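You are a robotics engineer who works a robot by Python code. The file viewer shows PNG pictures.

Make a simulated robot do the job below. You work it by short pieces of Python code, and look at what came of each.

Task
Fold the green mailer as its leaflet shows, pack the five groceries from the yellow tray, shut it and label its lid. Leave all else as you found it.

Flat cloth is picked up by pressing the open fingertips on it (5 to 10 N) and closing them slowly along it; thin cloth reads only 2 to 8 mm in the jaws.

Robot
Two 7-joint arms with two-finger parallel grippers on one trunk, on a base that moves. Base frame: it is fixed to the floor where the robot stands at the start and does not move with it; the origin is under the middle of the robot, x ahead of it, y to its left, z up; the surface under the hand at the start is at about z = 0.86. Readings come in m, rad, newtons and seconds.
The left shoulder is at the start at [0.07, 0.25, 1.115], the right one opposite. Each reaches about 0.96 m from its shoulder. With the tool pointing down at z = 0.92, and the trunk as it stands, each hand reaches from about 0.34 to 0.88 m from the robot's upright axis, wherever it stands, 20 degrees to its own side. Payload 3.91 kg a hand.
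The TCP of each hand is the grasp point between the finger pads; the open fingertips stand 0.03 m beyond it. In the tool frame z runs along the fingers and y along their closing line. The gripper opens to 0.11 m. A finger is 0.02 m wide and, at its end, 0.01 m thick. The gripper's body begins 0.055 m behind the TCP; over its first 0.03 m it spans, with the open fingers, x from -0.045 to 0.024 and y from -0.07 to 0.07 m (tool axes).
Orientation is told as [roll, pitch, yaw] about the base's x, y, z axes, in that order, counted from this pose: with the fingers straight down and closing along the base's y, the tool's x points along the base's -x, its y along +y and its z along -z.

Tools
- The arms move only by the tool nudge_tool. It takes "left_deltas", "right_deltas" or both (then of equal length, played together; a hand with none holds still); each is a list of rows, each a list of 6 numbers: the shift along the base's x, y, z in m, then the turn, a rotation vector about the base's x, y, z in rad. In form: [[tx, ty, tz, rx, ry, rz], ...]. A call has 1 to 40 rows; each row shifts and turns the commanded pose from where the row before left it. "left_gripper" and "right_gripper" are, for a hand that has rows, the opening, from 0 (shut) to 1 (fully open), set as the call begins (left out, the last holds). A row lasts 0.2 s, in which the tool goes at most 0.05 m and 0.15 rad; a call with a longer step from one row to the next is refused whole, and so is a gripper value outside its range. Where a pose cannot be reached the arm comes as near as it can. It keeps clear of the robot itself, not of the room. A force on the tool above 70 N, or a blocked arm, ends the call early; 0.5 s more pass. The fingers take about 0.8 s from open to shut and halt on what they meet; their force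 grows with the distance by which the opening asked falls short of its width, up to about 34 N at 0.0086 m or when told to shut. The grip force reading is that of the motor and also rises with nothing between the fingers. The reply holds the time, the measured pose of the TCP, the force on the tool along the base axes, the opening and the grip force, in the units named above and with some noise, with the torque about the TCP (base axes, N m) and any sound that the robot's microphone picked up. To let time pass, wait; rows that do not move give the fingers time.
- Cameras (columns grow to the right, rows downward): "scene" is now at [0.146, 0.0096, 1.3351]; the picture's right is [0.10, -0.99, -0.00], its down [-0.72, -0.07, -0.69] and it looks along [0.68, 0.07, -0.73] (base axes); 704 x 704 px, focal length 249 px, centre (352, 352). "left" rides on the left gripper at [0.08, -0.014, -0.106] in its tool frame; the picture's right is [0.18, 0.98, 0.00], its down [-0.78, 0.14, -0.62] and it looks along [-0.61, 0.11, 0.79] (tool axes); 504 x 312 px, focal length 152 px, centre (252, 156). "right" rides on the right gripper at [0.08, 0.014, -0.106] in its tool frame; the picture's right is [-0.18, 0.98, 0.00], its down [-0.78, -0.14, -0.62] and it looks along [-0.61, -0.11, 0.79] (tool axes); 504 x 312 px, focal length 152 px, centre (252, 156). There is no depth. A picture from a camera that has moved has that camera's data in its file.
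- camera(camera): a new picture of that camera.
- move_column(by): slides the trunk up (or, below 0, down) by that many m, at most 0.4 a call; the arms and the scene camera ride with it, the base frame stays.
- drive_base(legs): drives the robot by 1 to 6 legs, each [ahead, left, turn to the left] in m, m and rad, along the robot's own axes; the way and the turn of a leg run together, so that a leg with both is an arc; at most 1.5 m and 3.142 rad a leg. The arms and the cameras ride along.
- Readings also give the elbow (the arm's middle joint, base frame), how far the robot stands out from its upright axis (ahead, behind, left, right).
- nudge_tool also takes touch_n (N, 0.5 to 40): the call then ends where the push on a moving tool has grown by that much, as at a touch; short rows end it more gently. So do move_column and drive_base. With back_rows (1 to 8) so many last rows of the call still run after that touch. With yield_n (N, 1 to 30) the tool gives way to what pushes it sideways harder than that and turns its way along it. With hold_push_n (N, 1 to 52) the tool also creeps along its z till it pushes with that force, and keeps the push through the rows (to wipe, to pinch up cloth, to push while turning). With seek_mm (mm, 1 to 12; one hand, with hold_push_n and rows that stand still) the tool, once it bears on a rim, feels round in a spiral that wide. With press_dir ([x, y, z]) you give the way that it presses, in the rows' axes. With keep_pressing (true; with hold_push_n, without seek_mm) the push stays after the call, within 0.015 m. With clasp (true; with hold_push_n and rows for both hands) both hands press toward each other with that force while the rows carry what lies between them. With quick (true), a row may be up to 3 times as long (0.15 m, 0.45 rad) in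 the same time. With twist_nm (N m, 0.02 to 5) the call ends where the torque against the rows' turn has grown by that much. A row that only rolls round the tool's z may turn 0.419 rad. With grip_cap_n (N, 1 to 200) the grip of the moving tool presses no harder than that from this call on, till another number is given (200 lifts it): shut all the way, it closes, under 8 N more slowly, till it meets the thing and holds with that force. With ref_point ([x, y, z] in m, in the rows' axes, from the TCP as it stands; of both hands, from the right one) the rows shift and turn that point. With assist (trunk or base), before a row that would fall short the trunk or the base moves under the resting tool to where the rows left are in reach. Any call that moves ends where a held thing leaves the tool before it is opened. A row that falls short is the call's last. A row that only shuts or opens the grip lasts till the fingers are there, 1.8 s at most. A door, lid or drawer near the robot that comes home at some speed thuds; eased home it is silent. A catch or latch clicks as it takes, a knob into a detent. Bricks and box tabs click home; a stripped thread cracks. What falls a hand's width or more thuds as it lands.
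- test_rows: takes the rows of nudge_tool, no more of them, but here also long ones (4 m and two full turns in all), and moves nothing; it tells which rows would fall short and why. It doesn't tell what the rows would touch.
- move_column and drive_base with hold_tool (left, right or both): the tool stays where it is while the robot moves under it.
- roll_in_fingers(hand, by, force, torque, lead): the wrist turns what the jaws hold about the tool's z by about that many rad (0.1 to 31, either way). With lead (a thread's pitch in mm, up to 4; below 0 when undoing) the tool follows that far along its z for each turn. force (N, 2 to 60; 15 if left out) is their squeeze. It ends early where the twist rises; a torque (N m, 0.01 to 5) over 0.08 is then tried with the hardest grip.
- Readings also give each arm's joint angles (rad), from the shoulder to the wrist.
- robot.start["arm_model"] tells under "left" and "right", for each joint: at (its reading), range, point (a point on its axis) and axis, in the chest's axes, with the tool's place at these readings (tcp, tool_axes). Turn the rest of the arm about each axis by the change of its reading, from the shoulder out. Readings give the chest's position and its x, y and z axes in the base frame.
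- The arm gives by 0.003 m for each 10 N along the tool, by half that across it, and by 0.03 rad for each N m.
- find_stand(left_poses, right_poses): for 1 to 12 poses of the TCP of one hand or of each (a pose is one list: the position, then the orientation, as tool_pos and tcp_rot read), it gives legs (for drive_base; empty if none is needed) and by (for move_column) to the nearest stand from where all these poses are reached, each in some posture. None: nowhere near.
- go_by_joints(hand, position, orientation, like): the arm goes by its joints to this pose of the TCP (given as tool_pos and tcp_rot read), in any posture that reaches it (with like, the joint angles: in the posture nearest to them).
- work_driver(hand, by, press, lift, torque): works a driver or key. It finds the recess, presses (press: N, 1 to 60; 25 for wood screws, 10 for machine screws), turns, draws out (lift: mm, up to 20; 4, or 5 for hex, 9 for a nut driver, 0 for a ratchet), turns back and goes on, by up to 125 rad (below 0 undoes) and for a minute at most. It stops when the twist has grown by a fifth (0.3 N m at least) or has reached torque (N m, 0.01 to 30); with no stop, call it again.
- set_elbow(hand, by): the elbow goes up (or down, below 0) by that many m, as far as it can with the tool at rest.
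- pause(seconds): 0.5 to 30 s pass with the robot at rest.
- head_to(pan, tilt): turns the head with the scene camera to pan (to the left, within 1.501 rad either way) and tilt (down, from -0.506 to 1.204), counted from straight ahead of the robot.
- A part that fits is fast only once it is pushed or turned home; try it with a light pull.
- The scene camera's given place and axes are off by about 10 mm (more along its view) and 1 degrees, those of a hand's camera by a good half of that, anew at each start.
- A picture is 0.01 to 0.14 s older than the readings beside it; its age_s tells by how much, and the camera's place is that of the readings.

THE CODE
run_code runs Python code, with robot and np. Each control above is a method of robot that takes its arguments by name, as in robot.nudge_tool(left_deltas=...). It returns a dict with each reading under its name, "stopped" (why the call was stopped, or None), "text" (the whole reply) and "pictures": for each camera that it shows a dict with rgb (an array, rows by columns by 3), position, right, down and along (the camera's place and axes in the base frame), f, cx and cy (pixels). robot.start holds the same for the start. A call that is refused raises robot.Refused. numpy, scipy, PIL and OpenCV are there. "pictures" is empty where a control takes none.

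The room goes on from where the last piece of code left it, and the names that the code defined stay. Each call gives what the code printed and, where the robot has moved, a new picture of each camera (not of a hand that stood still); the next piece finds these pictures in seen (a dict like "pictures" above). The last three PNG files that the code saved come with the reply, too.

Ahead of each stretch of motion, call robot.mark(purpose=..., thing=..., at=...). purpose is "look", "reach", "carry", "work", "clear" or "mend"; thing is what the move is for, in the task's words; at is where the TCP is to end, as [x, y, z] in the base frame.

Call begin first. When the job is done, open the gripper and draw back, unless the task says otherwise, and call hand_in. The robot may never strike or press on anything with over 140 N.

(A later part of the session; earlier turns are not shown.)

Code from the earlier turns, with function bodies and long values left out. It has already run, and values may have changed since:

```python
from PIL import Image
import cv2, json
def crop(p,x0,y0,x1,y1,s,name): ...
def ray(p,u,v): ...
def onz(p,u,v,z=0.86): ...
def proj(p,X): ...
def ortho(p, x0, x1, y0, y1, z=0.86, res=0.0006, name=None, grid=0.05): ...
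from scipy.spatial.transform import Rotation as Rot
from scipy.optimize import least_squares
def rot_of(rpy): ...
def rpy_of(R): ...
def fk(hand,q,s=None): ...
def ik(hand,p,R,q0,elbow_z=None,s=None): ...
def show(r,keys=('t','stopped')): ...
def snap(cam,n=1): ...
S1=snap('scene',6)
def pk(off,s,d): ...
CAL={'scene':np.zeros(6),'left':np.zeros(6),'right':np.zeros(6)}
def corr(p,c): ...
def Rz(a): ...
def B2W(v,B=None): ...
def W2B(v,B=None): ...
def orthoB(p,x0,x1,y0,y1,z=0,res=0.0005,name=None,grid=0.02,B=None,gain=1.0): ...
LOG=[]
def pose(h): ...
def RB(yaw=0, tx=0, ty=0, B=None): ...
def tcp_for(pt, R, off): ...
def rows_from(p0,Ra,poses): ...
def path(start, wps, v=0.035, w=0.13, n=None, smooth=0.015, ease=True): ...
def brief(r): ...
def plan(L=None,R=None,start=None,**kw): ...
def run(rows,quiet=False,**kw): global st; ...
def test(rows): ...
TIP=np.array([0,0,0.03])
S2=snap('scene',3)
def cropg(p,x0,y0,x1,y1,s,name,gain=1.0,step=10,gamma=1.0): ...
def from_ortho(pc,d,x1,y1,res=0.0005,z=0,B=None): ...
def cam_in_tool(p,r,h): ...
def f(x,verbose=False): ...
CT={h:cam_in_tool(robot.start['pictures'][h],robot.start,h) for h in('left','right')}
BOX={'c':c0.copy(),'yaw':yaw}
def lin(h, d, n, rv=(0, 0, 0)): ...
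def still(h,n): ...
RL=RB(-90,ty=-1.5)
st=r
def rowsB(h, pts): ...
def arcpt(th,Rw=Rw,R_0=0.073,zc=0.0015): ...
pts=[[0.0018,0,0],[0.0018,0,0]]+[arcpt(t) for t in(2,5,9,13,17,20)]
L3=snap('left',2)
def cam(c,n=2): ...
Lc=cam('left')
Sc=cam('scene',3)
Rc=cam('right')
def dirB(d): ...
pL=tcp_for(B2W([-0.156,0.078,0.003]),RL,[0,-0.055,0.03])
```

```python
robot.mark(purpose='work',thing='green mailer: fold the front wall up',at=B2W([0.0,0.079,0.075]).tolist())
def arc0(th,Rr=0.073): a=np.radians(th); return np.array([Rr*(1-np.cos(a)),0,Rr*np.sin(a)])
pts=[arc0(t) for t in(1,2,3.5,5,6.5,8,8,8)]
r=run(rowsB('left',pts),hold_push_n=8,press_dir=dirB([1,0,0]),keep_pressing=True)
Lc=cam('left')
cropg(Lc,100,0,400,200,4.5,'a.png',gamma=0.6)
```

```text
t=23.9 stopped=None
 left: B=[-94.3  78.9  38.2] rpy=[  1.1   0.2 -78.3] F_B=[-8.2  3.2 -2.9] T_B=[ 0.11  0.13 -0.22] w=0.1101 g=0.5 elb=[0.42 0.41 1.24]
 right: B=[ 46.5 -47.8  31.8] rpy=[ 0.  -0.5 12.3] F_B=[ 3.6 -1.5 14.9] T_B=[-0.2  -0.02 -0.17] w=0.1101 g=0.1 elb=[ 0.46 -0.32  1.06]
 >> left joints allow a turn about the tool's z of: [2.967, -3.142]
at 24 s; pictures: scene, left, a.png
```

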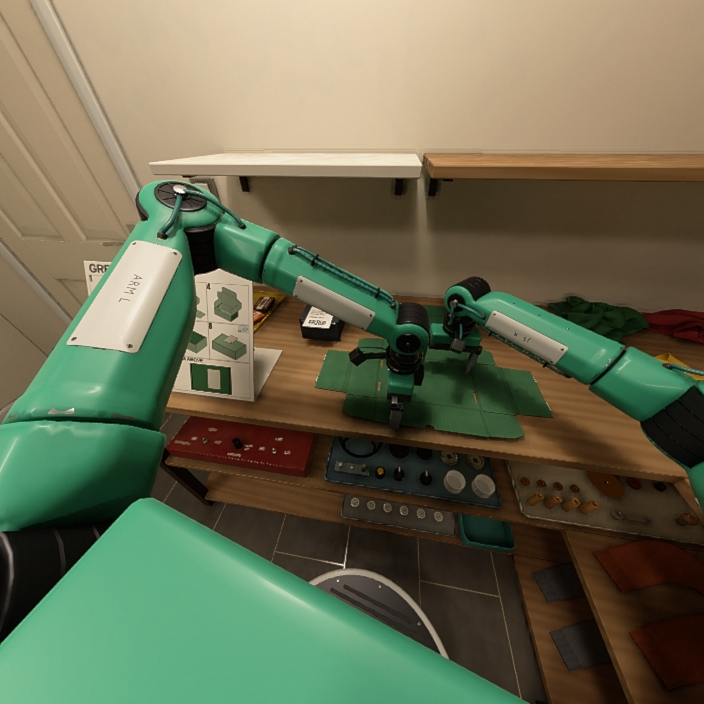

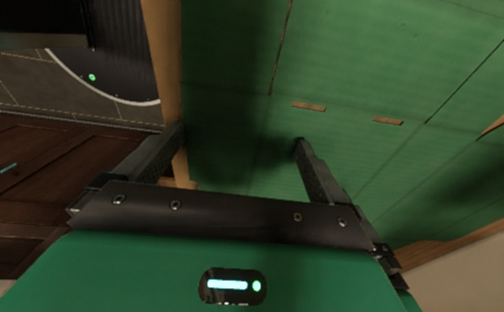

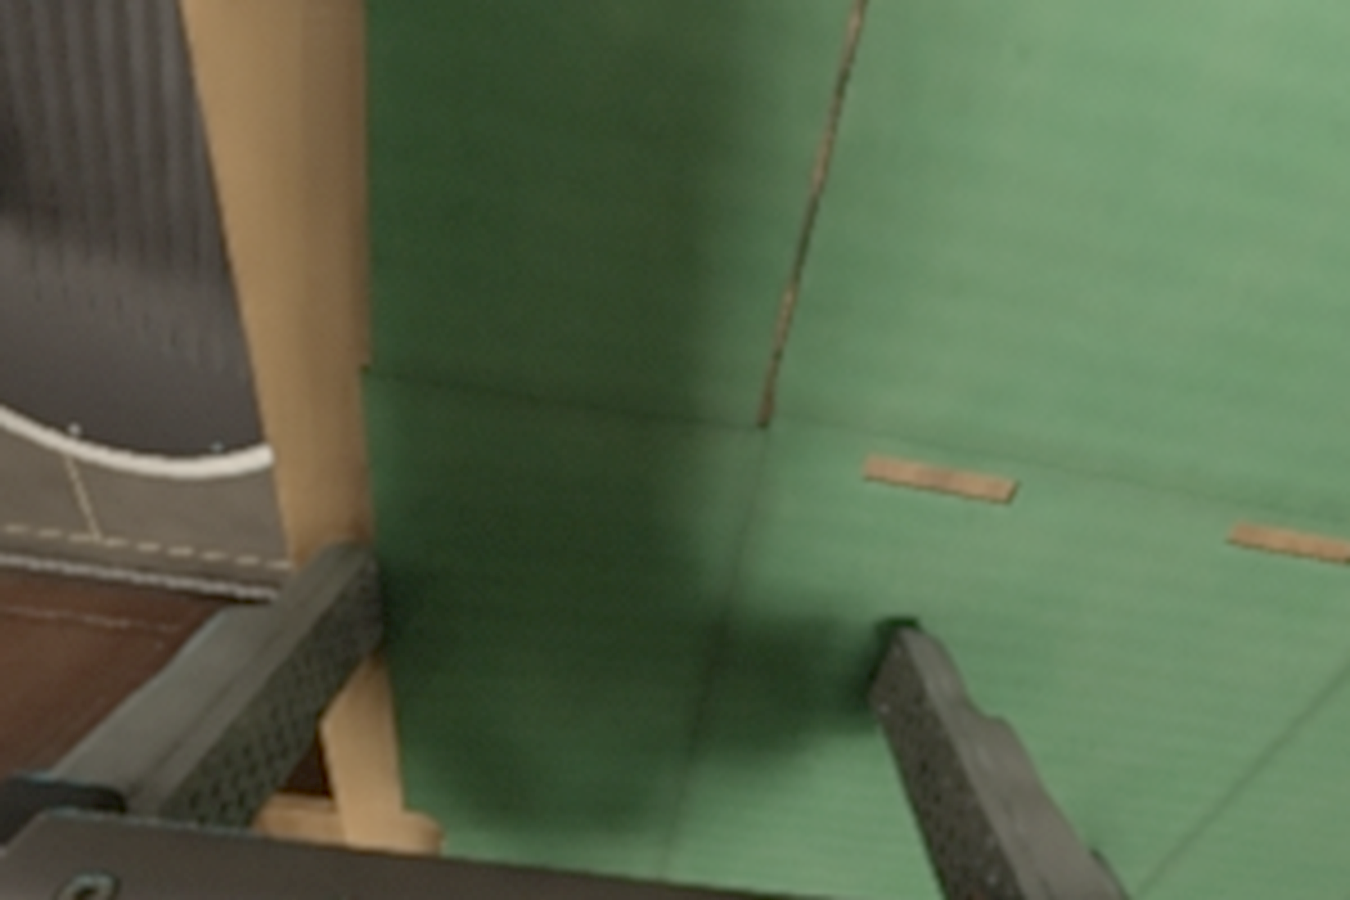

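```python
pts=[arc0(t)-arc0(8) for t in(11,15,19,23,27,31,35,39,42,45,45)]
r=run(rowsB('left',pts),hold_push_n=8,press_dir=dirB([1,0,0]))
Lc=cam('left');Sc=cam('scene')
cropg(Lc,100,0,400,200,4.5,'a.png',gamma=0.6)
cropg(Sc,290,280,570,450,5,'b.png',gamma=0.8)
```

```text
t=26.6 stopped=None
 left: B=[-65.   78.9  81.4] rpy=[  1.4  -0.1 -77.9] F_B=[ 0.6 -0.6 -1. ] T_B=[ 0.02 -0.   -0.01] w=0.1101 g=0.1 elb=[0.41 0.41 1.26]
 right: B=[ 44.6 -47.2  30.9] rpy=[ 0.  -0.3 12.3] F_B=[ 1.2  0.8 15.1] T_B=[-0.23  0.03 -0.2 ] w=0.1095 g=0.1 elb=[ 0.46 -0.32  1.06]
 >> left joints allow a turn about the tool's z of: [2.967, -3.316]
at 27 s; pictures: scene, left, a.png, b.png
```

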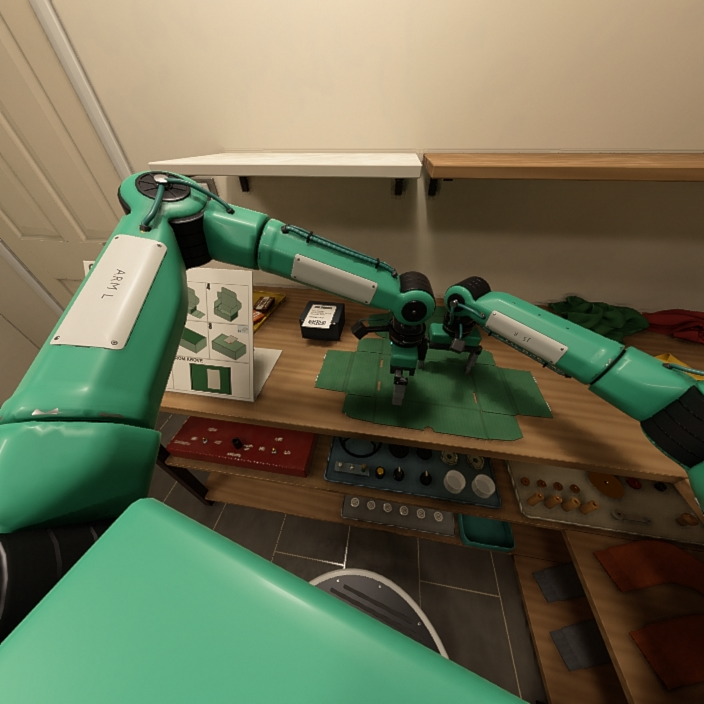

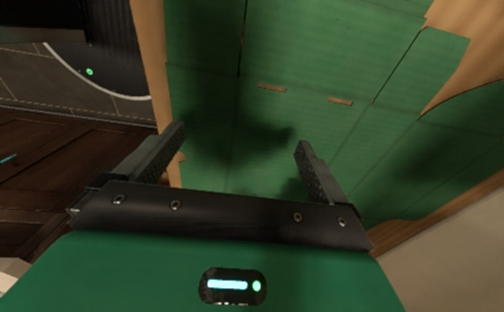

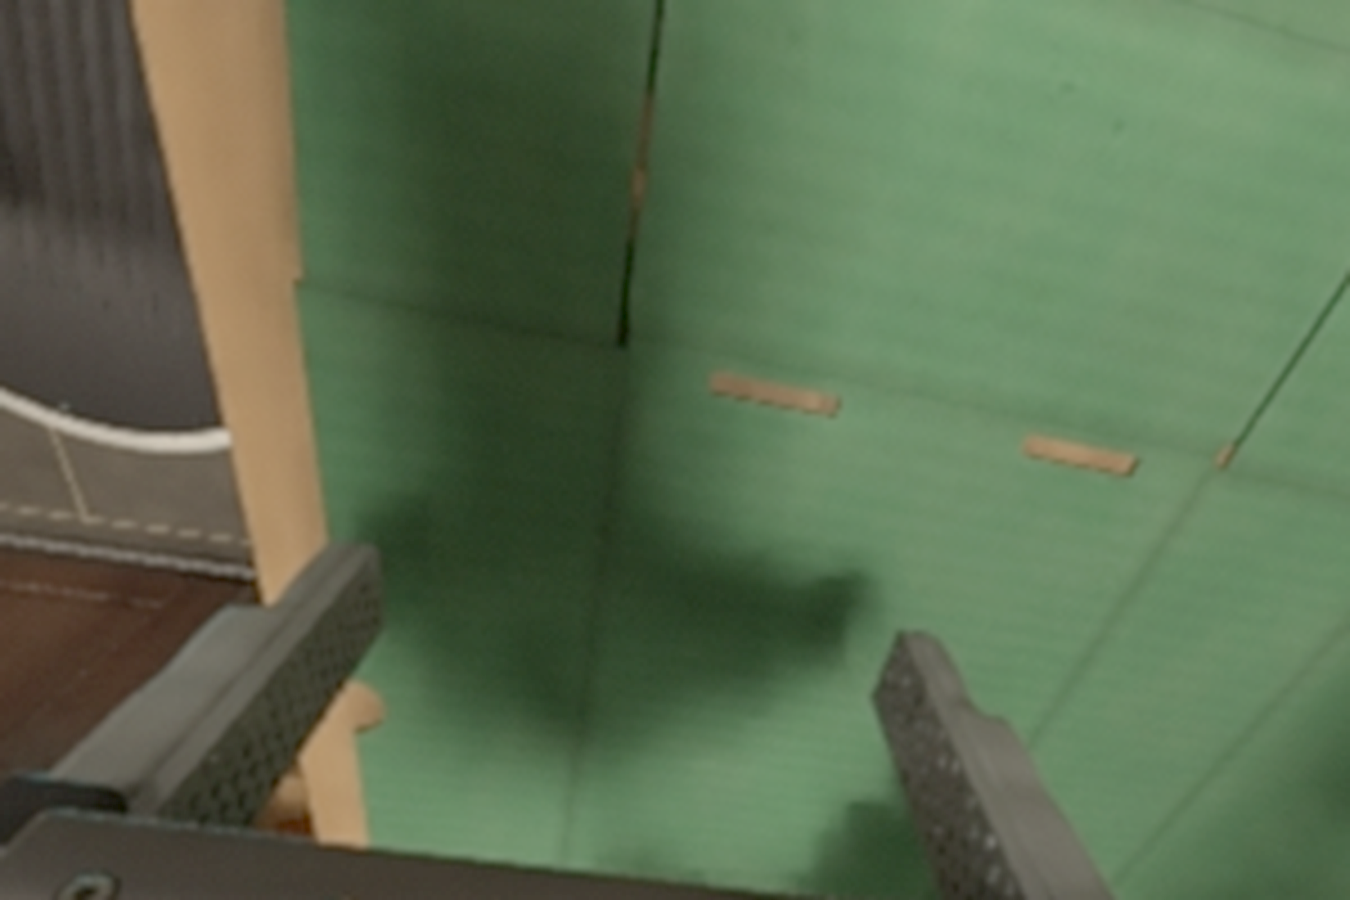

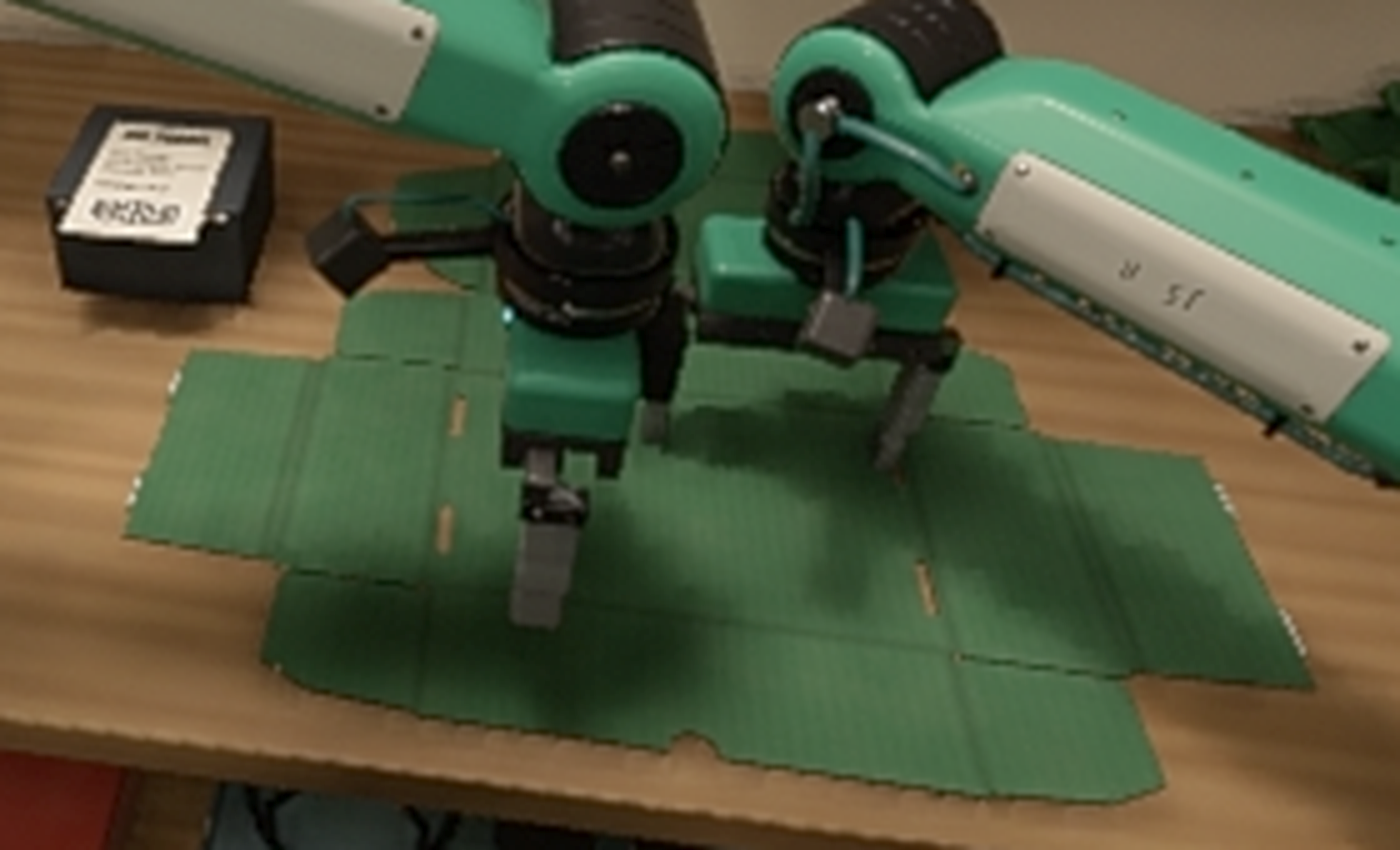

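```python
print([list(l['pictures']) for l in LOG])
def drawB(im,p,segs,off=(0,0),s=1,col=(255,0,0),B=None):
    for a,b in segs:
        pts=[(proj(p,B2W(np.array(a)+(np.array(b)-np.array(a))*t,B))-off)*s for t in np.linspace(0,1,12)]
        for q in pts:
            if np.all(np.abs(q)<1e4): cv2.circle(im,(int(q[0]),int(q[1])),1,col,-1)
    return im
a=LOG[-2]['pictures']; b=LOG[-3]['pictures']
if 'scene' in a:
    i1=cropg(b['scene'],300,340,560,450,5.5,None,gamma=0.8); i2=cropg(a['scene'],300,340,560,450,5.5,None,gamma=0.8)
    Image.fromarray(np.vstack([i1,i2])).save('a.png')
    d=np.abs(a['scene']['rgb'].astype(int)-b['scene']['rgb'].astype(int)).clip(0,60)*4
    cropg(d,290,290,570,450,5,'b.png')
    orthoB(corr(a['left'],CAL['left']),-0.2,0.1,-0.1,0.22,name='c.png',gain=1.5,res=0.0003,z=0.001)
```

```text
[[], [], [], [], [], [], [], [], [], [], [], [], []]
at 27 s; pictures: none, as the robot has not moved
```

```python
def handcam(h,r):
    R=rot_of(r[h+'_tcp_rot']); t=np.array(r[h+'_tool_pos']); q=dict(CT[h]); q['position']=t+R@CT[h]['position']
    for k in('right','down','along'): q[k]=R@CT[h][k]
    return corr(q,CAL[h])
for l in LOG[-8:]: print(l['t'],W2B(l['left_tool_pos'])*1000)
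rf=[l for l in LOG if abs(l['t']-16.8)<0.06][0]; r8=[l for l in LOG if abs(l['t']-23.9)<0.06][0]
for rr,d in((rf,dict(top=(380,345),cor=(735,408),s1=(826,445),s2=(967,468),s3=(1165,505))),(r8,dict(top=(365,368),cor=(765,428),s1=(866,466),s2=(1016,491),s3=(1231,535)))):
    pc=handcam('left',rr); print('cam',W2B(pc['position'])*1000)
    for z in(0.001,0.005,0.010):
        print(z,{k:(W2B(onz(pc,*uv,BOX['c'][2]+z))[:2]*1000).round(1) for k,uv in pk((100,0),4.5,d).items()})
orthoB(Lc,-0.2,0.1,-0.1,0.22,name='a.png',gain=1.5,res=0.0003,z=0.001)
orthoB(Sc,-0.2,0.2,-0.3,0.3,name='b.png',gain=1.5,z=0.001)
```

```text
14.9 [-98.2057  81.0595  30.1458]
16.8 [-91.7218  79.3451  56.0458]
18.1 [-102.4533   77.9906   31.3458]
19.3 [-102.3806   76.4399   29.1458]
20.9 [-96.8194  77.0747  30.6458]
22.1 [-96.9005  78.1156  28.7458]
23.9 [-94.2793  78.8769  38.2458]
26.6 [-65.015   78.8692  81.4458]
cam [-99.4158 159.3242 155.5715]
0.001 {'top': array([-150.3,  121.5]), 'cor': array([-77. , 121.7]), 's1': array([-55.3, 117.5]), 's2': array([-21.7, 117.9]), 's3': array([ 29.4, 117.5])}
0.005 {'top': array([-149. ,  122.5]), 'cor': array([-77.6, 122.7]), 's1': array([-56.4, 118.6]), 's2': array([-23.7, 119. ]), 's3': array([ 26.1, 118.5])}
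0.01 {'top': array([-147.3,  123.7]), 'cor': array([-78.3, 123.9]), 's1': array([-57.8, 119.9]), 's2': array([-26.2, 120.3]), 's3': array([ 21.9, 119.9])}
cam [-100.4204  158.5001  138.164 ]
0.001 {'top': array([-150.3,  121.4]), 'cor': array([-75.7, 123. ]), 's1': array([-53.8, 119.1]), 's2': array([-21.4, 119.2]), 's3': array([ 29.6, 117.6])}
0.005 {'top': array([-148.9,  122.5]), 'cor': array([-76.4, 124. ]), 's1': array([-55.2, 120.3]), 's2': array([-23.7, 120.3]), 's3': array([ 25.8, 118.8])}
0.01 {'top': array([-147.1,  123.8]), 'cor': array([-77.3, 125.3]), 's1': array([-56.9, 121.7]), 's2': array([-26.6, 121.8]), 's3': array([ 21. , 120.3])}
at 27 s; pictures: a.png, b.png
```

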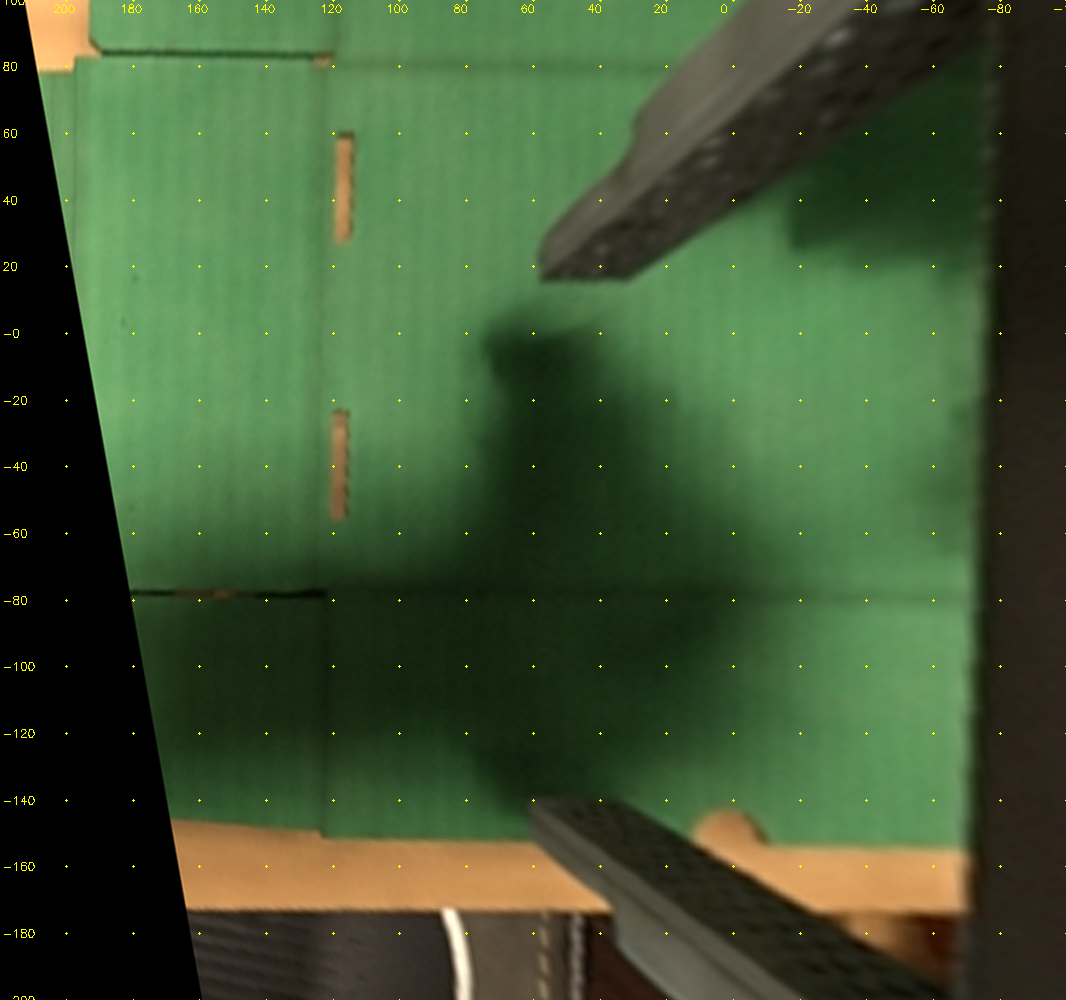

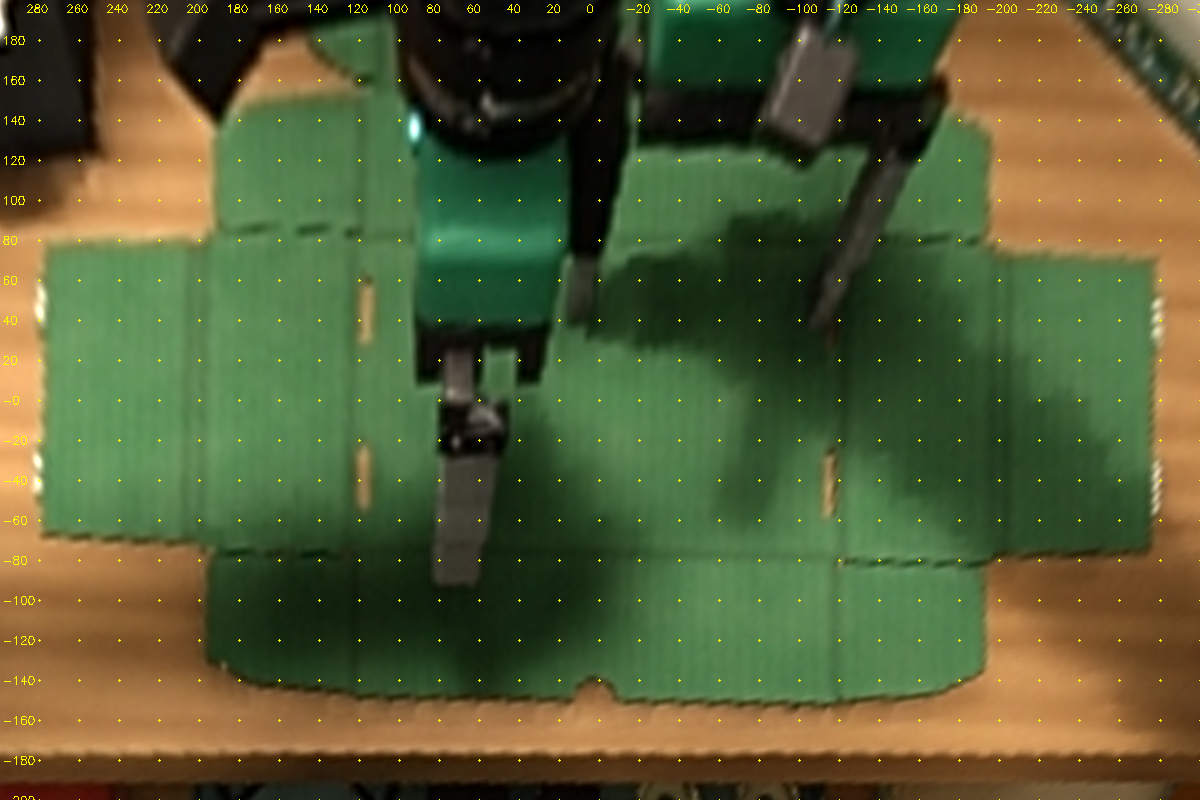

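```python
PICS=[]
def cam(c,n=2):
    p=corr(snap(c,n),CAL[c]); p['name']=c; p['t']=st['t']; PICS.append(p); return p
TAB={'c':BOX['c'].copy(),'yaw':BOX['yaw']}   # table frame = the blank's first frame
def mir(poly,sx,sy): return [(x*sx,y*sy) for x,y in poly]
ear=[(82,120.5),(151,120.5),(147.5,170),(136,194),(85,194)]
wing=[(156,111),(163,128),(178,146),(200,164),(226,177),(279,177),(301,111)]
PAN={'base':(None,None,None,[(-79,-123),(-79,123),(79,123),(79,-123)]),
 'F':('base',(-79,0),(0,1),[(-79,-120.5),(-79,120.5),(-152.5,120.5),(-152.5,-120.5)]),
 'K':('base',(79,0),(0,-1),[(79,-120.5),(79,120.5),(153,120.5),(153,-120.5)]),
 'lid':('K',(153,0),(0,-1),[(153,-111),(153,111),(308,111),(308,-111)]),
 'tuck':('lid',(308,0),(0,-1),[(308,-105),(308,105),(362,105),(375,92),(375,-92),(362,-105)])}
for nm,sy in(('L',1),('R',-1)):
    PAN['eF'+nm]=('F',(0,120.5*sy),(sy,0),mir(ear,-1,sy)); PAN['eK'+nm]=('K',(0,120.5*sy),(sy,0),mir(ear,1,sy))
    PAN['w'+nm]=('lid',(0,111*sy),(sy,0),mir(wing,1,sy))
    PAN['s'+nm]=('base',(0,123*sy),(sy,0),mir([(-79.5,123),(-79.5,197.5),(79.5,197.5),(79.5,123)],1,sy))
    PAN['p'+nm]=('s'+nm,(0,197.5*sy),(sy,0),mir([(-75,197.5),(-75,205),(75,205),(75,197.5)],1,sy))
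    PAN['i'+nm]=('p'+nm,(0,205*sy),(sy,0),mir([(-75,205),(-72.5,277.5),(72.5,277.5),(75,205)],1,sy))
ANG={k:0. for k in PAN}
def PT_(name,A):
    par,o,ax,_=PAN[name]
    if par is None:
        a=A.get('base',0.); R=Rot.from_rotvec(np.radians(a)*np.array([0,-1,0])).as_matrix(); o=np.array([A.get('piv',-0.1),0,0]); return R,o-R@o
    Rp,tp=PT_(par,A); o=np.array([*o,0])/1000; R=Rot.from_rotvec(np.radians(A[name])*np.array([*ax,0.])).as_matrix()
    return Rp@R,tp+Rp@(o-R@o)
def MP(name,xy,A=None,z=0):
    R,t=PT_(name,A or ANG); return R@np.array([xy[0],xy[1],z])/1000+t
def polyB(name,A=None): return np.array([MP(name,v,A) for v in PAN[name][3]])
SLOTS=[[(x+dx,y+dy) for dx,dy in((-16,-2.3),(-16,2.3),(16,2.3),(16,-2.3))] for x in(-42,42) for y in(-117,117)]
def overlay(p,box,s,name=None,A=None,B=None,gamma=0.7,only=None,draw=True):
    im=cropg(p,*box,s,None,gamma=gamma); off=np.array(box[:2])
    if draw:
        polys=[(polyB(n,A),(255,255,0)) for n in PAN if only is None or n in only]+[(np.array([MP('base',v,A) for v in sl]),(255,0,255)) for sl in SLOTS]
        for P,col in polys:
            for i in range(len(P)):
                a,b=P[i],P[(i+1)%len(P)]; n=max(2,int(np.linalg.norm(b-a)/0.004))
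                for t in np.linspace(0,1,n):
                    w=B2W(a+(b-a)*t,B)
                    if (w-p['position'])@p['along']>0.02:
                        q=(proj(p,w)-off)*s
                        if abs(q).max()<1e4: cv2.circle(im,(int(q[0]),int(q[1])),1,col,-1)
    if name: Image.fromarray(im).save(name)
    return im
def fit(obsl,free,A=None,B=None,apply=True):
    # obsl: [(pic,(x0,y0),scale,[(panel,(x,y),(u,v)),...])]; free: angle names and 'pose'
    A=dict(A or ANG);B=dict(B or BOX); an=[k for k in free if k!='pose']
    def un(x):
        A2=dict(A); A2.update({k:x[3+i]*100 for i,k in enumerate(an)})
        return A2,{'c':B['c']+[x[0],x[1],0],'yaw':B['yaw']+x[2]}
    def f(x):
        A2,B2=un(x); r=[]
        for p,off,s,l in obsl:
            for pan,xy,uv in l: r+=list(proj(p,B2W(MP(pan,xy,A2),B2))-(np.array(off)+np.array(uv)/s))
        return np.array(r+list(x[:3]*(1 if 'pose' in free else 1e5)))
    o=least_squares(f,np.array([0,0,0]+[A[k]/100 for k in an])); A2,B2=un(o.x)
    print('res',o.fun[:-3].round(1)); print({k:round(A2[k],1) for k in an},'pose in table frame',(W2B(B2['c'],TAB)*1000).round(1),round(np.degrees(B2['yaw']-TAB['yaw']),2))
    if apply: ANG.update(A2); BOX.update(B2)
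    return A2,B2
# hand as boxes in the tool frame
def hand_boxes(w,h):
    g=w/2; cy=-0.014 if h=='left' else 0.014
    return {'f+':((-.01,g,0.005),(.01,g+.01,.03)),'f-':((-.01,-g-.01,0.005),(.01,-g,.03)),
      'F+':((-.011,g,-.055),(.011,g+.016,.005)),'F-':((-.011,-g-.016,-.055),(.011,-g,.005)),
      'body':((-.045,-.072,-.085),(.024,.072,-.055)),'house':((-.058,-.072,-.112),(.03,.072,-.085)),
      'wrist':((-.055,-.043,-.235),(.043,.043,-.112)),'cam':((.04,cy-.016,-.135),(.108,cy+.016,-.095))}
def sample_poly(P,d=0.004):
    P=np.array(P); out=[]
    for i in range(1,len(P)-1):
        a,b,c=P[0],P[i],P[i+1]; n=int(max(np.linalg.norm(b-a),np.linalg.norm(c-a),np.linalg.norm(c-b))/d)+1
        u,v=np.meshgrid(np.arange(n+1),np.arange(n+1)); m=u+v<=n
        out.append(a+np.outer(u[m]/n,b-a)+np.outer(v[m]/n,c-a))
    return np.vstack(out)
FLAT={n:sample_poly([(x/1000,y/1000,0) for x,y in PAN[n][3]]) for n in PAN}
def clear(h,p,R,w,A=None,B=None,lim=0.012):
    B=B or BOX; out={}
    for n in PAN:
        Rn,tn=PT_(n,A or ANG); W=(FLAT[n]@Rn.T+tn)@Rz(B['yaw']).T+B['c']; T=(W-p)@R
        for k,(lo,hi) in hand_boxes(w,h).items():
            d=np.maximum(np.array(lo)-T,T-np.array(hi)); dd=np.where((d<0).all(1),d.max(1),np.linalg.norm(np.maximum(d,0),axis=1)).min()
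            if dd<lim: out[k+':'+n]=round(dd*1000)
    for k,(lo,hi) in hand_boxes(w,h).items():
        C=np.array([[a,b,c] for a in(lo[0],hi[0]) for b in(lo[1],hi[1]) for c in(lo[2],hi[2])])@R.T+p
        m=[c[2]-0.86 for c in C if W2B(c,TAB)[0]>-0.176]
        if m and min(m)<lim: out[k+':table']=round(min(m)*1000)
    return out
def Rzx(z,xh,B=None):
    B=B or BOX; z=np.array(z,float); z/=np.linalg.norm(z); xx=np.array(xh,float); xx-=z*(xx@z); xx/=np.linalg.norm(xx)
    return Rz(B['yaw'])@np.column_stack([xx,np.cross(z,xx),z])
Sc=cam('scene',3)
fit([(Sc,(290,280),5,[('base',(42,117),(459,413)),('base',(-42,117),(445,529)),('base',(-42,-117),(928,588)),('iL',(-72.5,277.5),(123,537)),('iL',(72.5,277.5),(190,350)),('iR',(-72.5,-277.5),(1313,689)),('iR',(72.5,-277.5),(1200,458))])],['pose'])
overlay(Sc,(290,280,570,450),5,'a.png')
```

```text
res [-0.3  0.4 -0.1  0.  -0.2  0.1  0.  -0.2  0.2 -0.1  0.4 -0.2 -0.1 -0.1]
{} pose in table frame [2.2 0.8 0. ] -0.81
at 27 s; pictures: a.png
```

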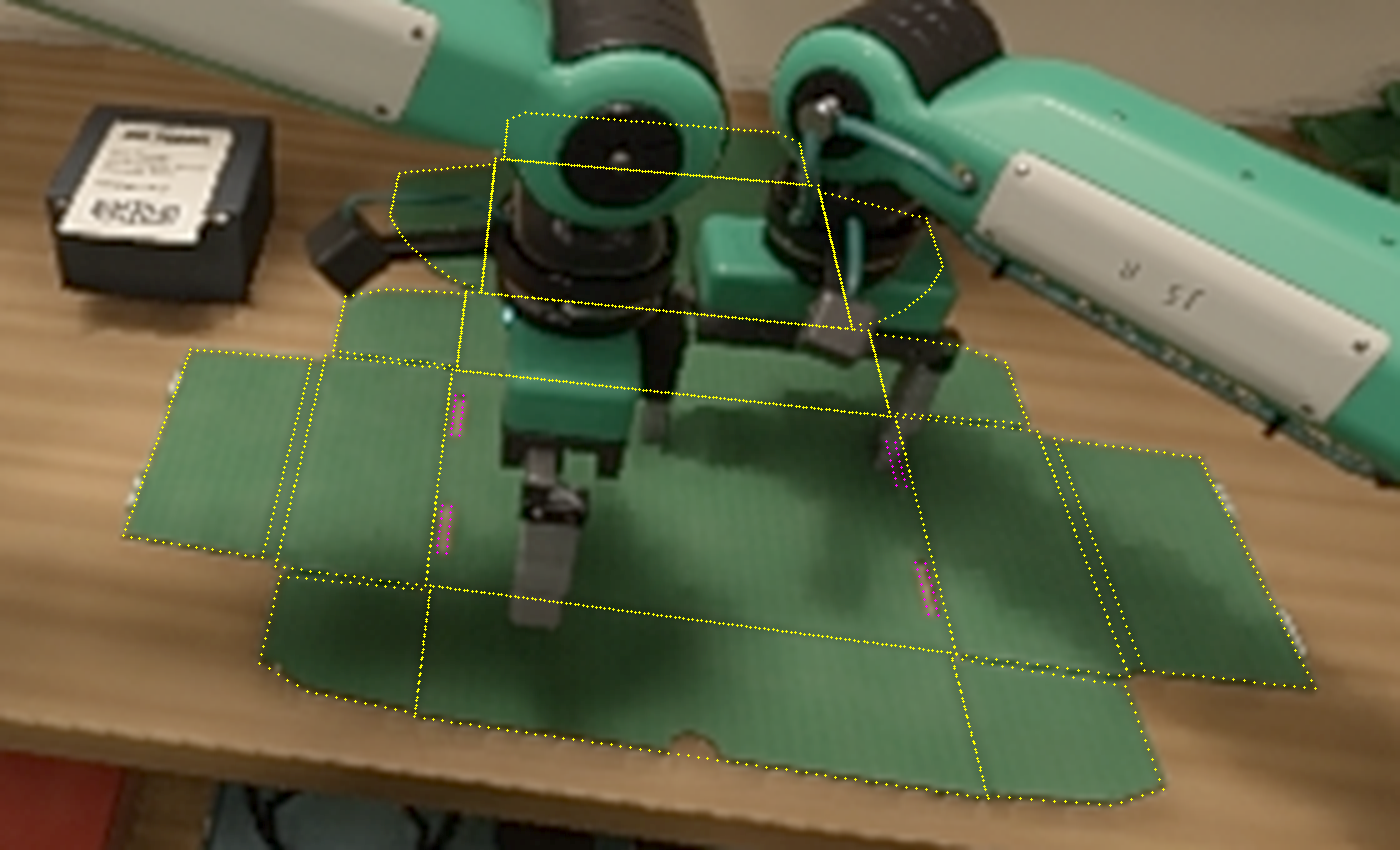

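```python
B2={'c':B2W([-0.075,0,0],TAB),'yaw':TAB['yaw']}
RRw=Rzx([0.37,0.78,-0.5],[0,0,1],B2)
def wingQ(th,r=0.168,Y=-0.177,B=None):
    a=np.radians(th); return B2W([0.079+r*np.cos(a),Y,r*np.sin(a)],B or B2)
A=dict(ANG)
RLh=RB(0,ty=-38,B=B2); pLh=tcp_for(B2W([-0.022,0.045,0.001],B2),RLh,[0.01,0,0.03])
print(Rz(B2['yaw']).T@RLh)
q=np.array(st['right_joint angles'])
for th in(13,30,60,90,110,125):
    A['K']=th; p=wingQ(th-4.5)
    q=ik('right',p,RRw,q); pp,_,pts=fk('right',q)
    print(th,clear('right',p,RRw,0,A,B2),'| L',clear('left',pLh,RLh,0.11,A,B2,lim=0.01),q.round(2),np.linalg.norm(pp-p).round(3),pts[3].round(2))
RL0=RB(0,B=B2); pL0=tcp_for(B2W([-0.138,0.045,0.012],B2),RL0,TIP)
rows=plan(L=[(pL0+[0,0,0.02],RL0),(pL0,RL0)]); test(rows)
test(plan(L=[(pL0,RL0),(pLh,RLh)]))
test(plan(R=[(wingQ(20,Y=-0.22),RRw),(wingQ(8.5),RRw),(wingQ(60),RRw),(wingQ(90),RRw),(wingQ(120),RRw)],v=0.045,w=0.145))
```

```text
[[-0.788  -0.      0.6157]
 [ 0.      1.      0.    ]
 [-0.6157  0.     -0.788 ]]
13 {'f+:wR': 8, 'f-:wR': 6, 'F+:wR': 1, 'F-:wR': -5, 'f+:table': 3, 'f-:table': 3} | L {'f+:base': 1, 'f-:base': 1, 'f+:table': 3, 'f-:table': 3} [ 1.18  0.35 -0.97  0.78 -1.19  1.13 -1.25] 0.0 [ 0.43 -0.37  0.98]
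30 {'f+:wR': 10, 'f-:wR': 5, 'F+:wR': 2, 'F-:wR': -6} | L {'f+:base': 1, 'f-:base': 1, 'f+:table': 3, 'f-:table': 3} [ 1.2   0.42 -0.97  0.93 -1.2   1.13 -1.12] 0.0 [ 0.42 -0.4   0.99]
60 {'f-:wR': 6, 'F+:wR': 6, 'F-:wR': -6} | L {'f+:base': 1, 'f-:base': 1, 'f+:table': 3, 'f-:table': 3} [ 1.21  0.58 -0.97  1.26 -1.21  1.11 -0.9 ] 0.0 [ 0.39 -0.46  1.01]
90 {'f-:wR': 4, 'F+:wR': 12, 'F-:wR': -4} | L {'f+:base': 1, 'f-:base': 1, 'f+:table': 3, 'f-:table': 3} [ 1.17  0.77 -0.95  1.59 -1.21  1.06 -0.72] 0.0 [ 0.35 -0.52  1.01]
110 {'f+:wR': 9, 'f-:wR': 1, 'F+:wR': 9, 'F-:wR': -5} | L {'f+:base': 1, 'f-:base': 1, 'f+:table': 3, 'f-:table': 3} [ 1.11  0.9  -0.93  1.79 -1.21  1.   -0.66] 0.0 [ 0.31 -0.55  1.01]
125 {'f+:wR': 7, 'f-:wR': -1, 'F+:wR': 6, 'F-:wR': -4} | L {'f+:base': 1, 'f-:base': 1, 'f+:table': 3, 'f-:table': 3} [ 1.04  0.99 -0.93  1.92 -1.21  0.94 -0.65] 0.0 [ 0.28 -0.57  1.01]
{'left_deltas': 14} every row is in reach
{'left_deltas': 19} every row is in reach
{'right_deltas': 25} every row is in reach
at 27 s; pictures: scene
```

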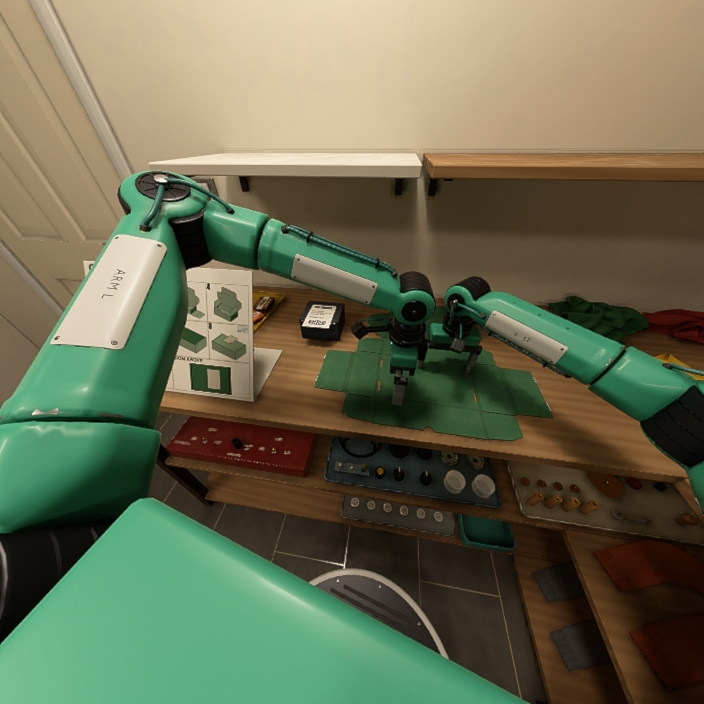

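```python
robot.mark(purpose='reach',thing='green mailer: front wall, to tip the blank over the table edge',at=pL0.tolist())
r=run(plan(L=[(pL0+[0,0,0.025],RL0),(pL0,RL0)]),quiet=True)
robot.mark(purpose='work',thing='green mailer: draw the blank over the table edge',at=B2W([0.043,-0.048,0.032],B2).tolist())
pr,Rr=pose('right')
tgt=B2W([0.043,-0.048,0],B2); tgt[2]=pr[2]
r=run(plan(R=[(tgt,Rz(np.radians(0.6))@Rr)],v=0.012),hold_push_n=9)
Sc=cam('scene',3); Rc=cam('right')
overlay(Sc,(270,290,570,490),4.5,'a.png',B=B2)
overlay(Rc,(0,0,504,200),3,'b.png',B=B2)
```

```text
t=31.8 stopped=None
 left: B=[-213.7   39.    42.5] rpy=[ 0.1  0.3 12.3] F_B=[-1.2 -0.4  0. ] T_B=[ 0.    0.02 -0.03] w=0.1101 g=0.0 elb=[0.41 0.32 1.31]
 right: B=[-31.5 -50.4  31.6] rpy=[ 0.1 -0.2 13.1] F_B=[ 4.4 -1.1  9.6] T_B=[-0.06 -0.07  0.05] w=0.1099 g=0.0 elb=[ 0.45 -0.37  1.06]
 >> right joints allow a turn about the tool's z of: [5.236, -0.698]
at 32 s; pictures: scene, right, left, a.png, b.png
```

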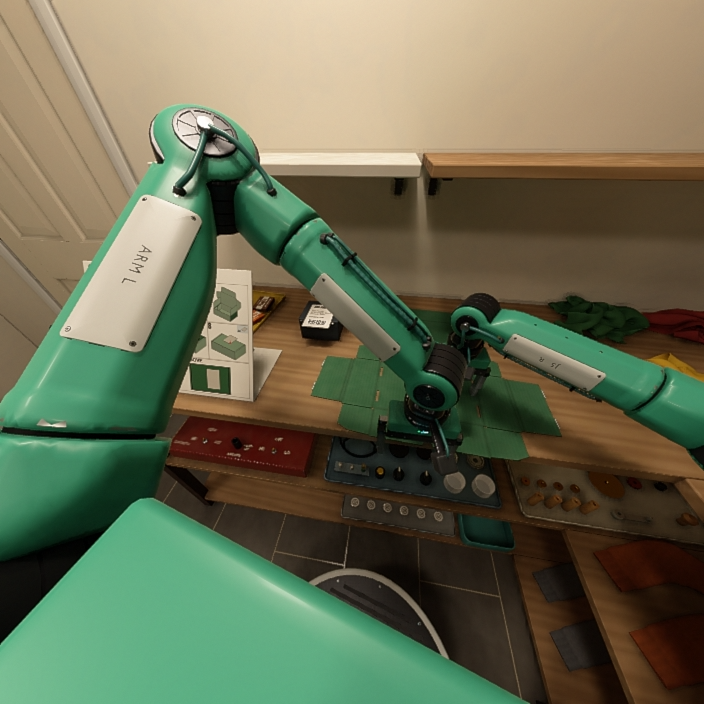

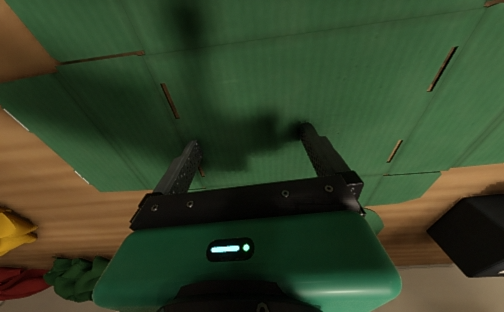

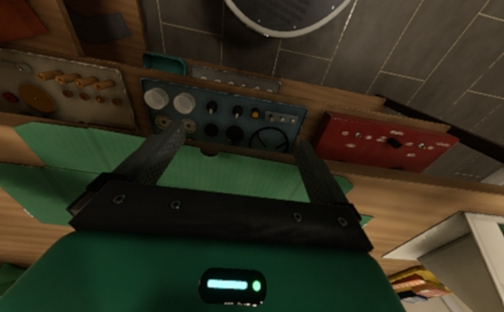

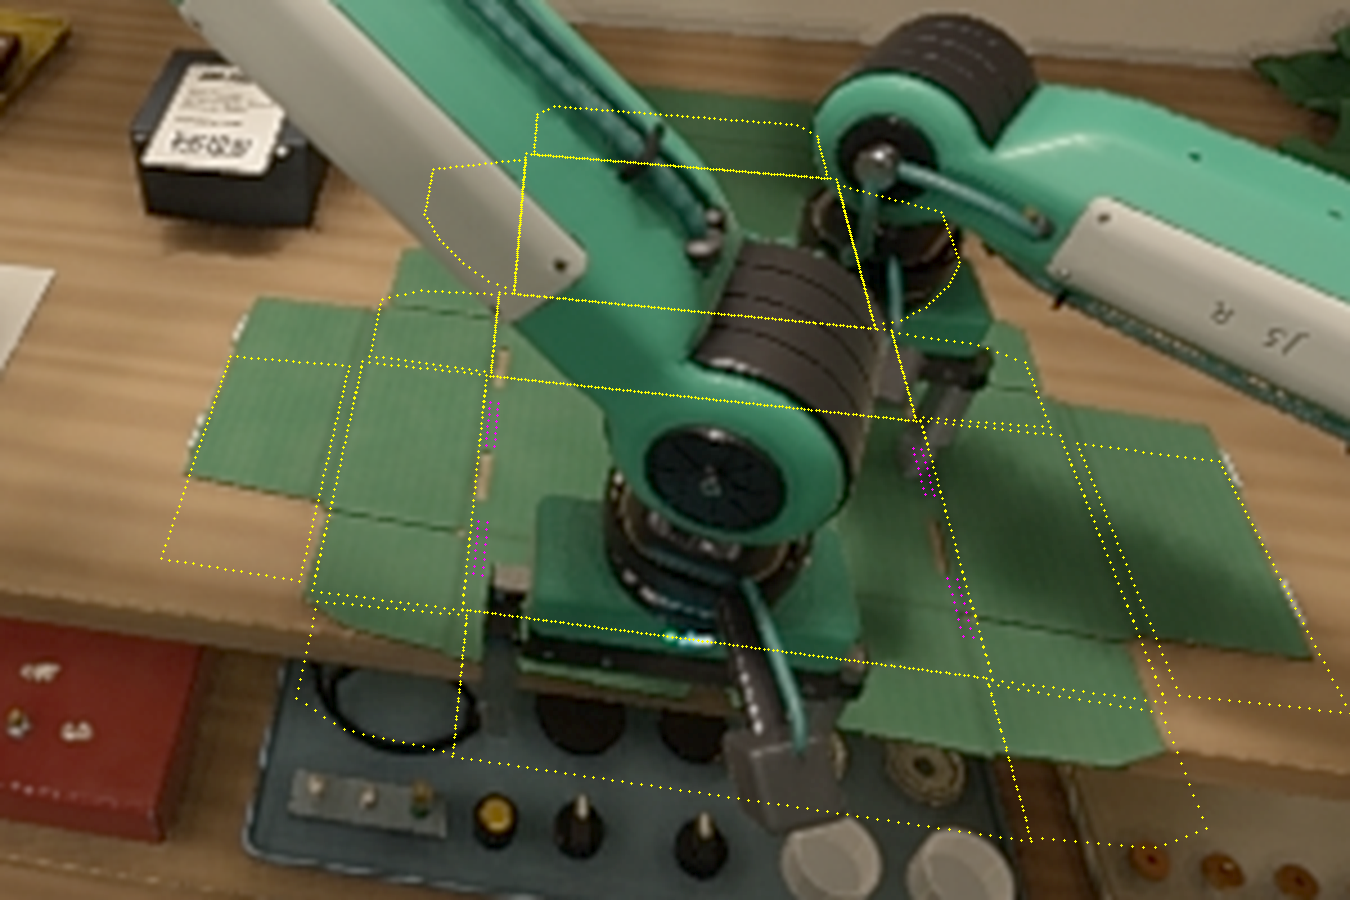

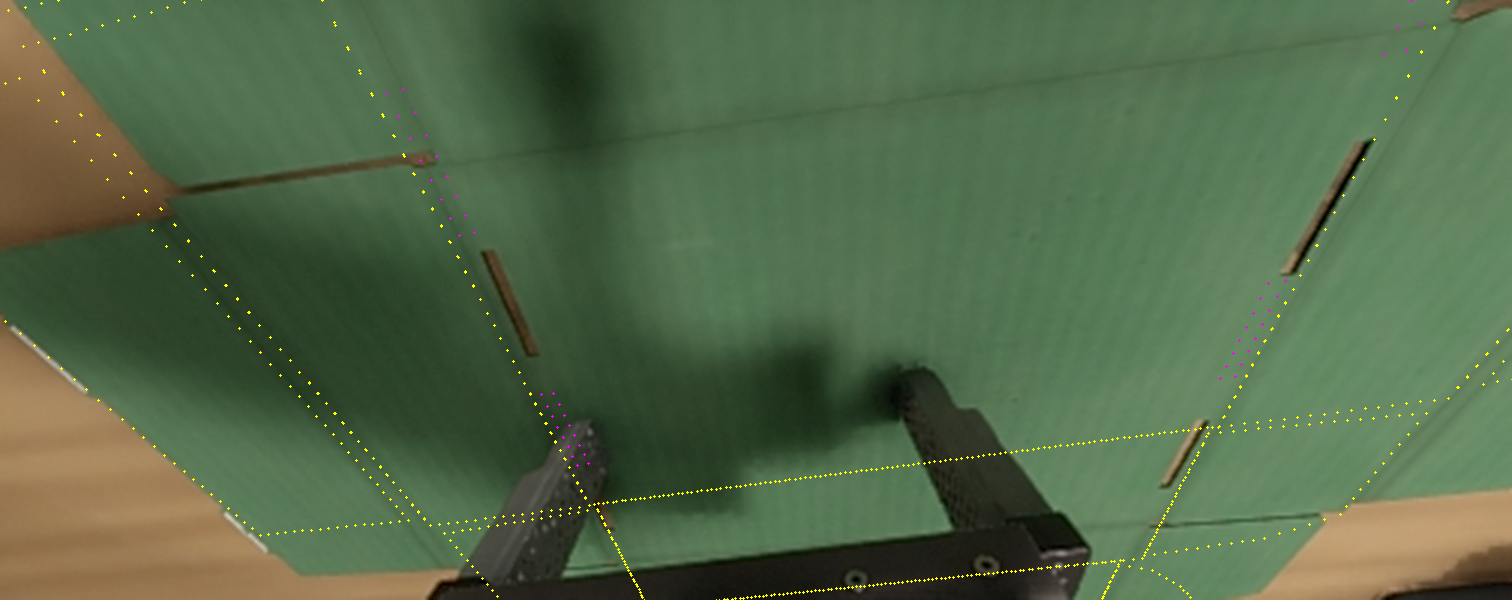

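```python
fit([(Sc,(270,290),4.5,[('iL',(72.5,277.5),(258,297)),('iL',(-72.5,277.5),(186,474)),('iR',(72.5,-277.5),(1208,424)),('iR',(-72.5,-277.5),(1314,660)),('base',(-42,117),(484,477)),('base',(-42,-117),(938,548))]),
     (Rc,(0,0),3,[('base',(-42,-117),(510,303)),('base',(-42,117),(1327,206)),('base',(42,117),(1184,453))])],['pose'])
# label dispenser: bottom corners from the scene picture
for uv in((146,212),(310,226)): print(W2B(onz(Sc,270+uv[0]/4.5,290+uv[1]/4.5,0.86),TAB))
for z in(0.90,0.91,0.92,0.93): print(z,[W2B(onz(S2,290+u/14,290+v/14,z),TAB).round(3) for u,v in((130,410),(690,450),(265,150),(165,505),(548,540))])
cropg(Sc,480,280,704,480,6,'a.png',gamma=0.7)
for uv in((642,366),(655,356),(549,305),(560,322)): print(uv,W2B(onz(Sc,*uv,0.87),TAB))
print(W2B(onz(S1,612,375,0.87),TAB),W2B(onz(S1,640,398,0.87),TAB))
```

```text
res [-0.1 -0.4 -0.4 -0.6 -0.4  0.3 -0.6 -0.7 -0.1 -0.7  0.1 -0.5 -0.2 -0.6 -0.6 -0.4  0.  -0.4]
{} pose in table frame [-33.4   0.3   0. ] -2.99
[ 0.1282  0.3712 -0.0019]
[ 0.1293  0.2542 -0.0019]
0.9 [array([0.168, 0.372, 0.038]), array([0.171, 0.244, 0.038]), array([0.285, 0.374, 0.038]), array([0.134, 0.354, 0.038]), array([0.133, 0.268, 0.038])]
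0.91 [array([0.154, 0.366, 0.048]), array([0.156, 0.241, 0.048]), array([0.268, 0.368, 0.048]), array([0.12 , 0.348, 0.048]), array([0.12 , 0.265, 0.048])]
0.92 [array([0.14 , 0.361, 0.058]), array([0.142, 0.238, 0.058]), array([0.251, 0.362, 0.058]), array([0.107, 0.343, 0.058]), array([0.106, 0.261, 0.058])]
0.93 [array([0.126, 0.355, 0.068]), array([0.128, 0.235, 0.068]), array([0.234, 0.356, 0.068]), array([0.094, 0.337, 0.068]), array([0.093, 0.258, 0.068])]
(642, 366) [ 0.1255 -0.5721  0.0081]
(655, 356) [ 0.1743 -0.6347  0.0081]
(549, 305) [ 0.4223 -0.4603  0.0081]
(560, 322) [ 0.3138 -0.4506  0.0081]
[ 0.0776 -0.4909  0.0081] [ 0.0051 -0.5096  0.0081]
at 32 s; pictures: a.png
```

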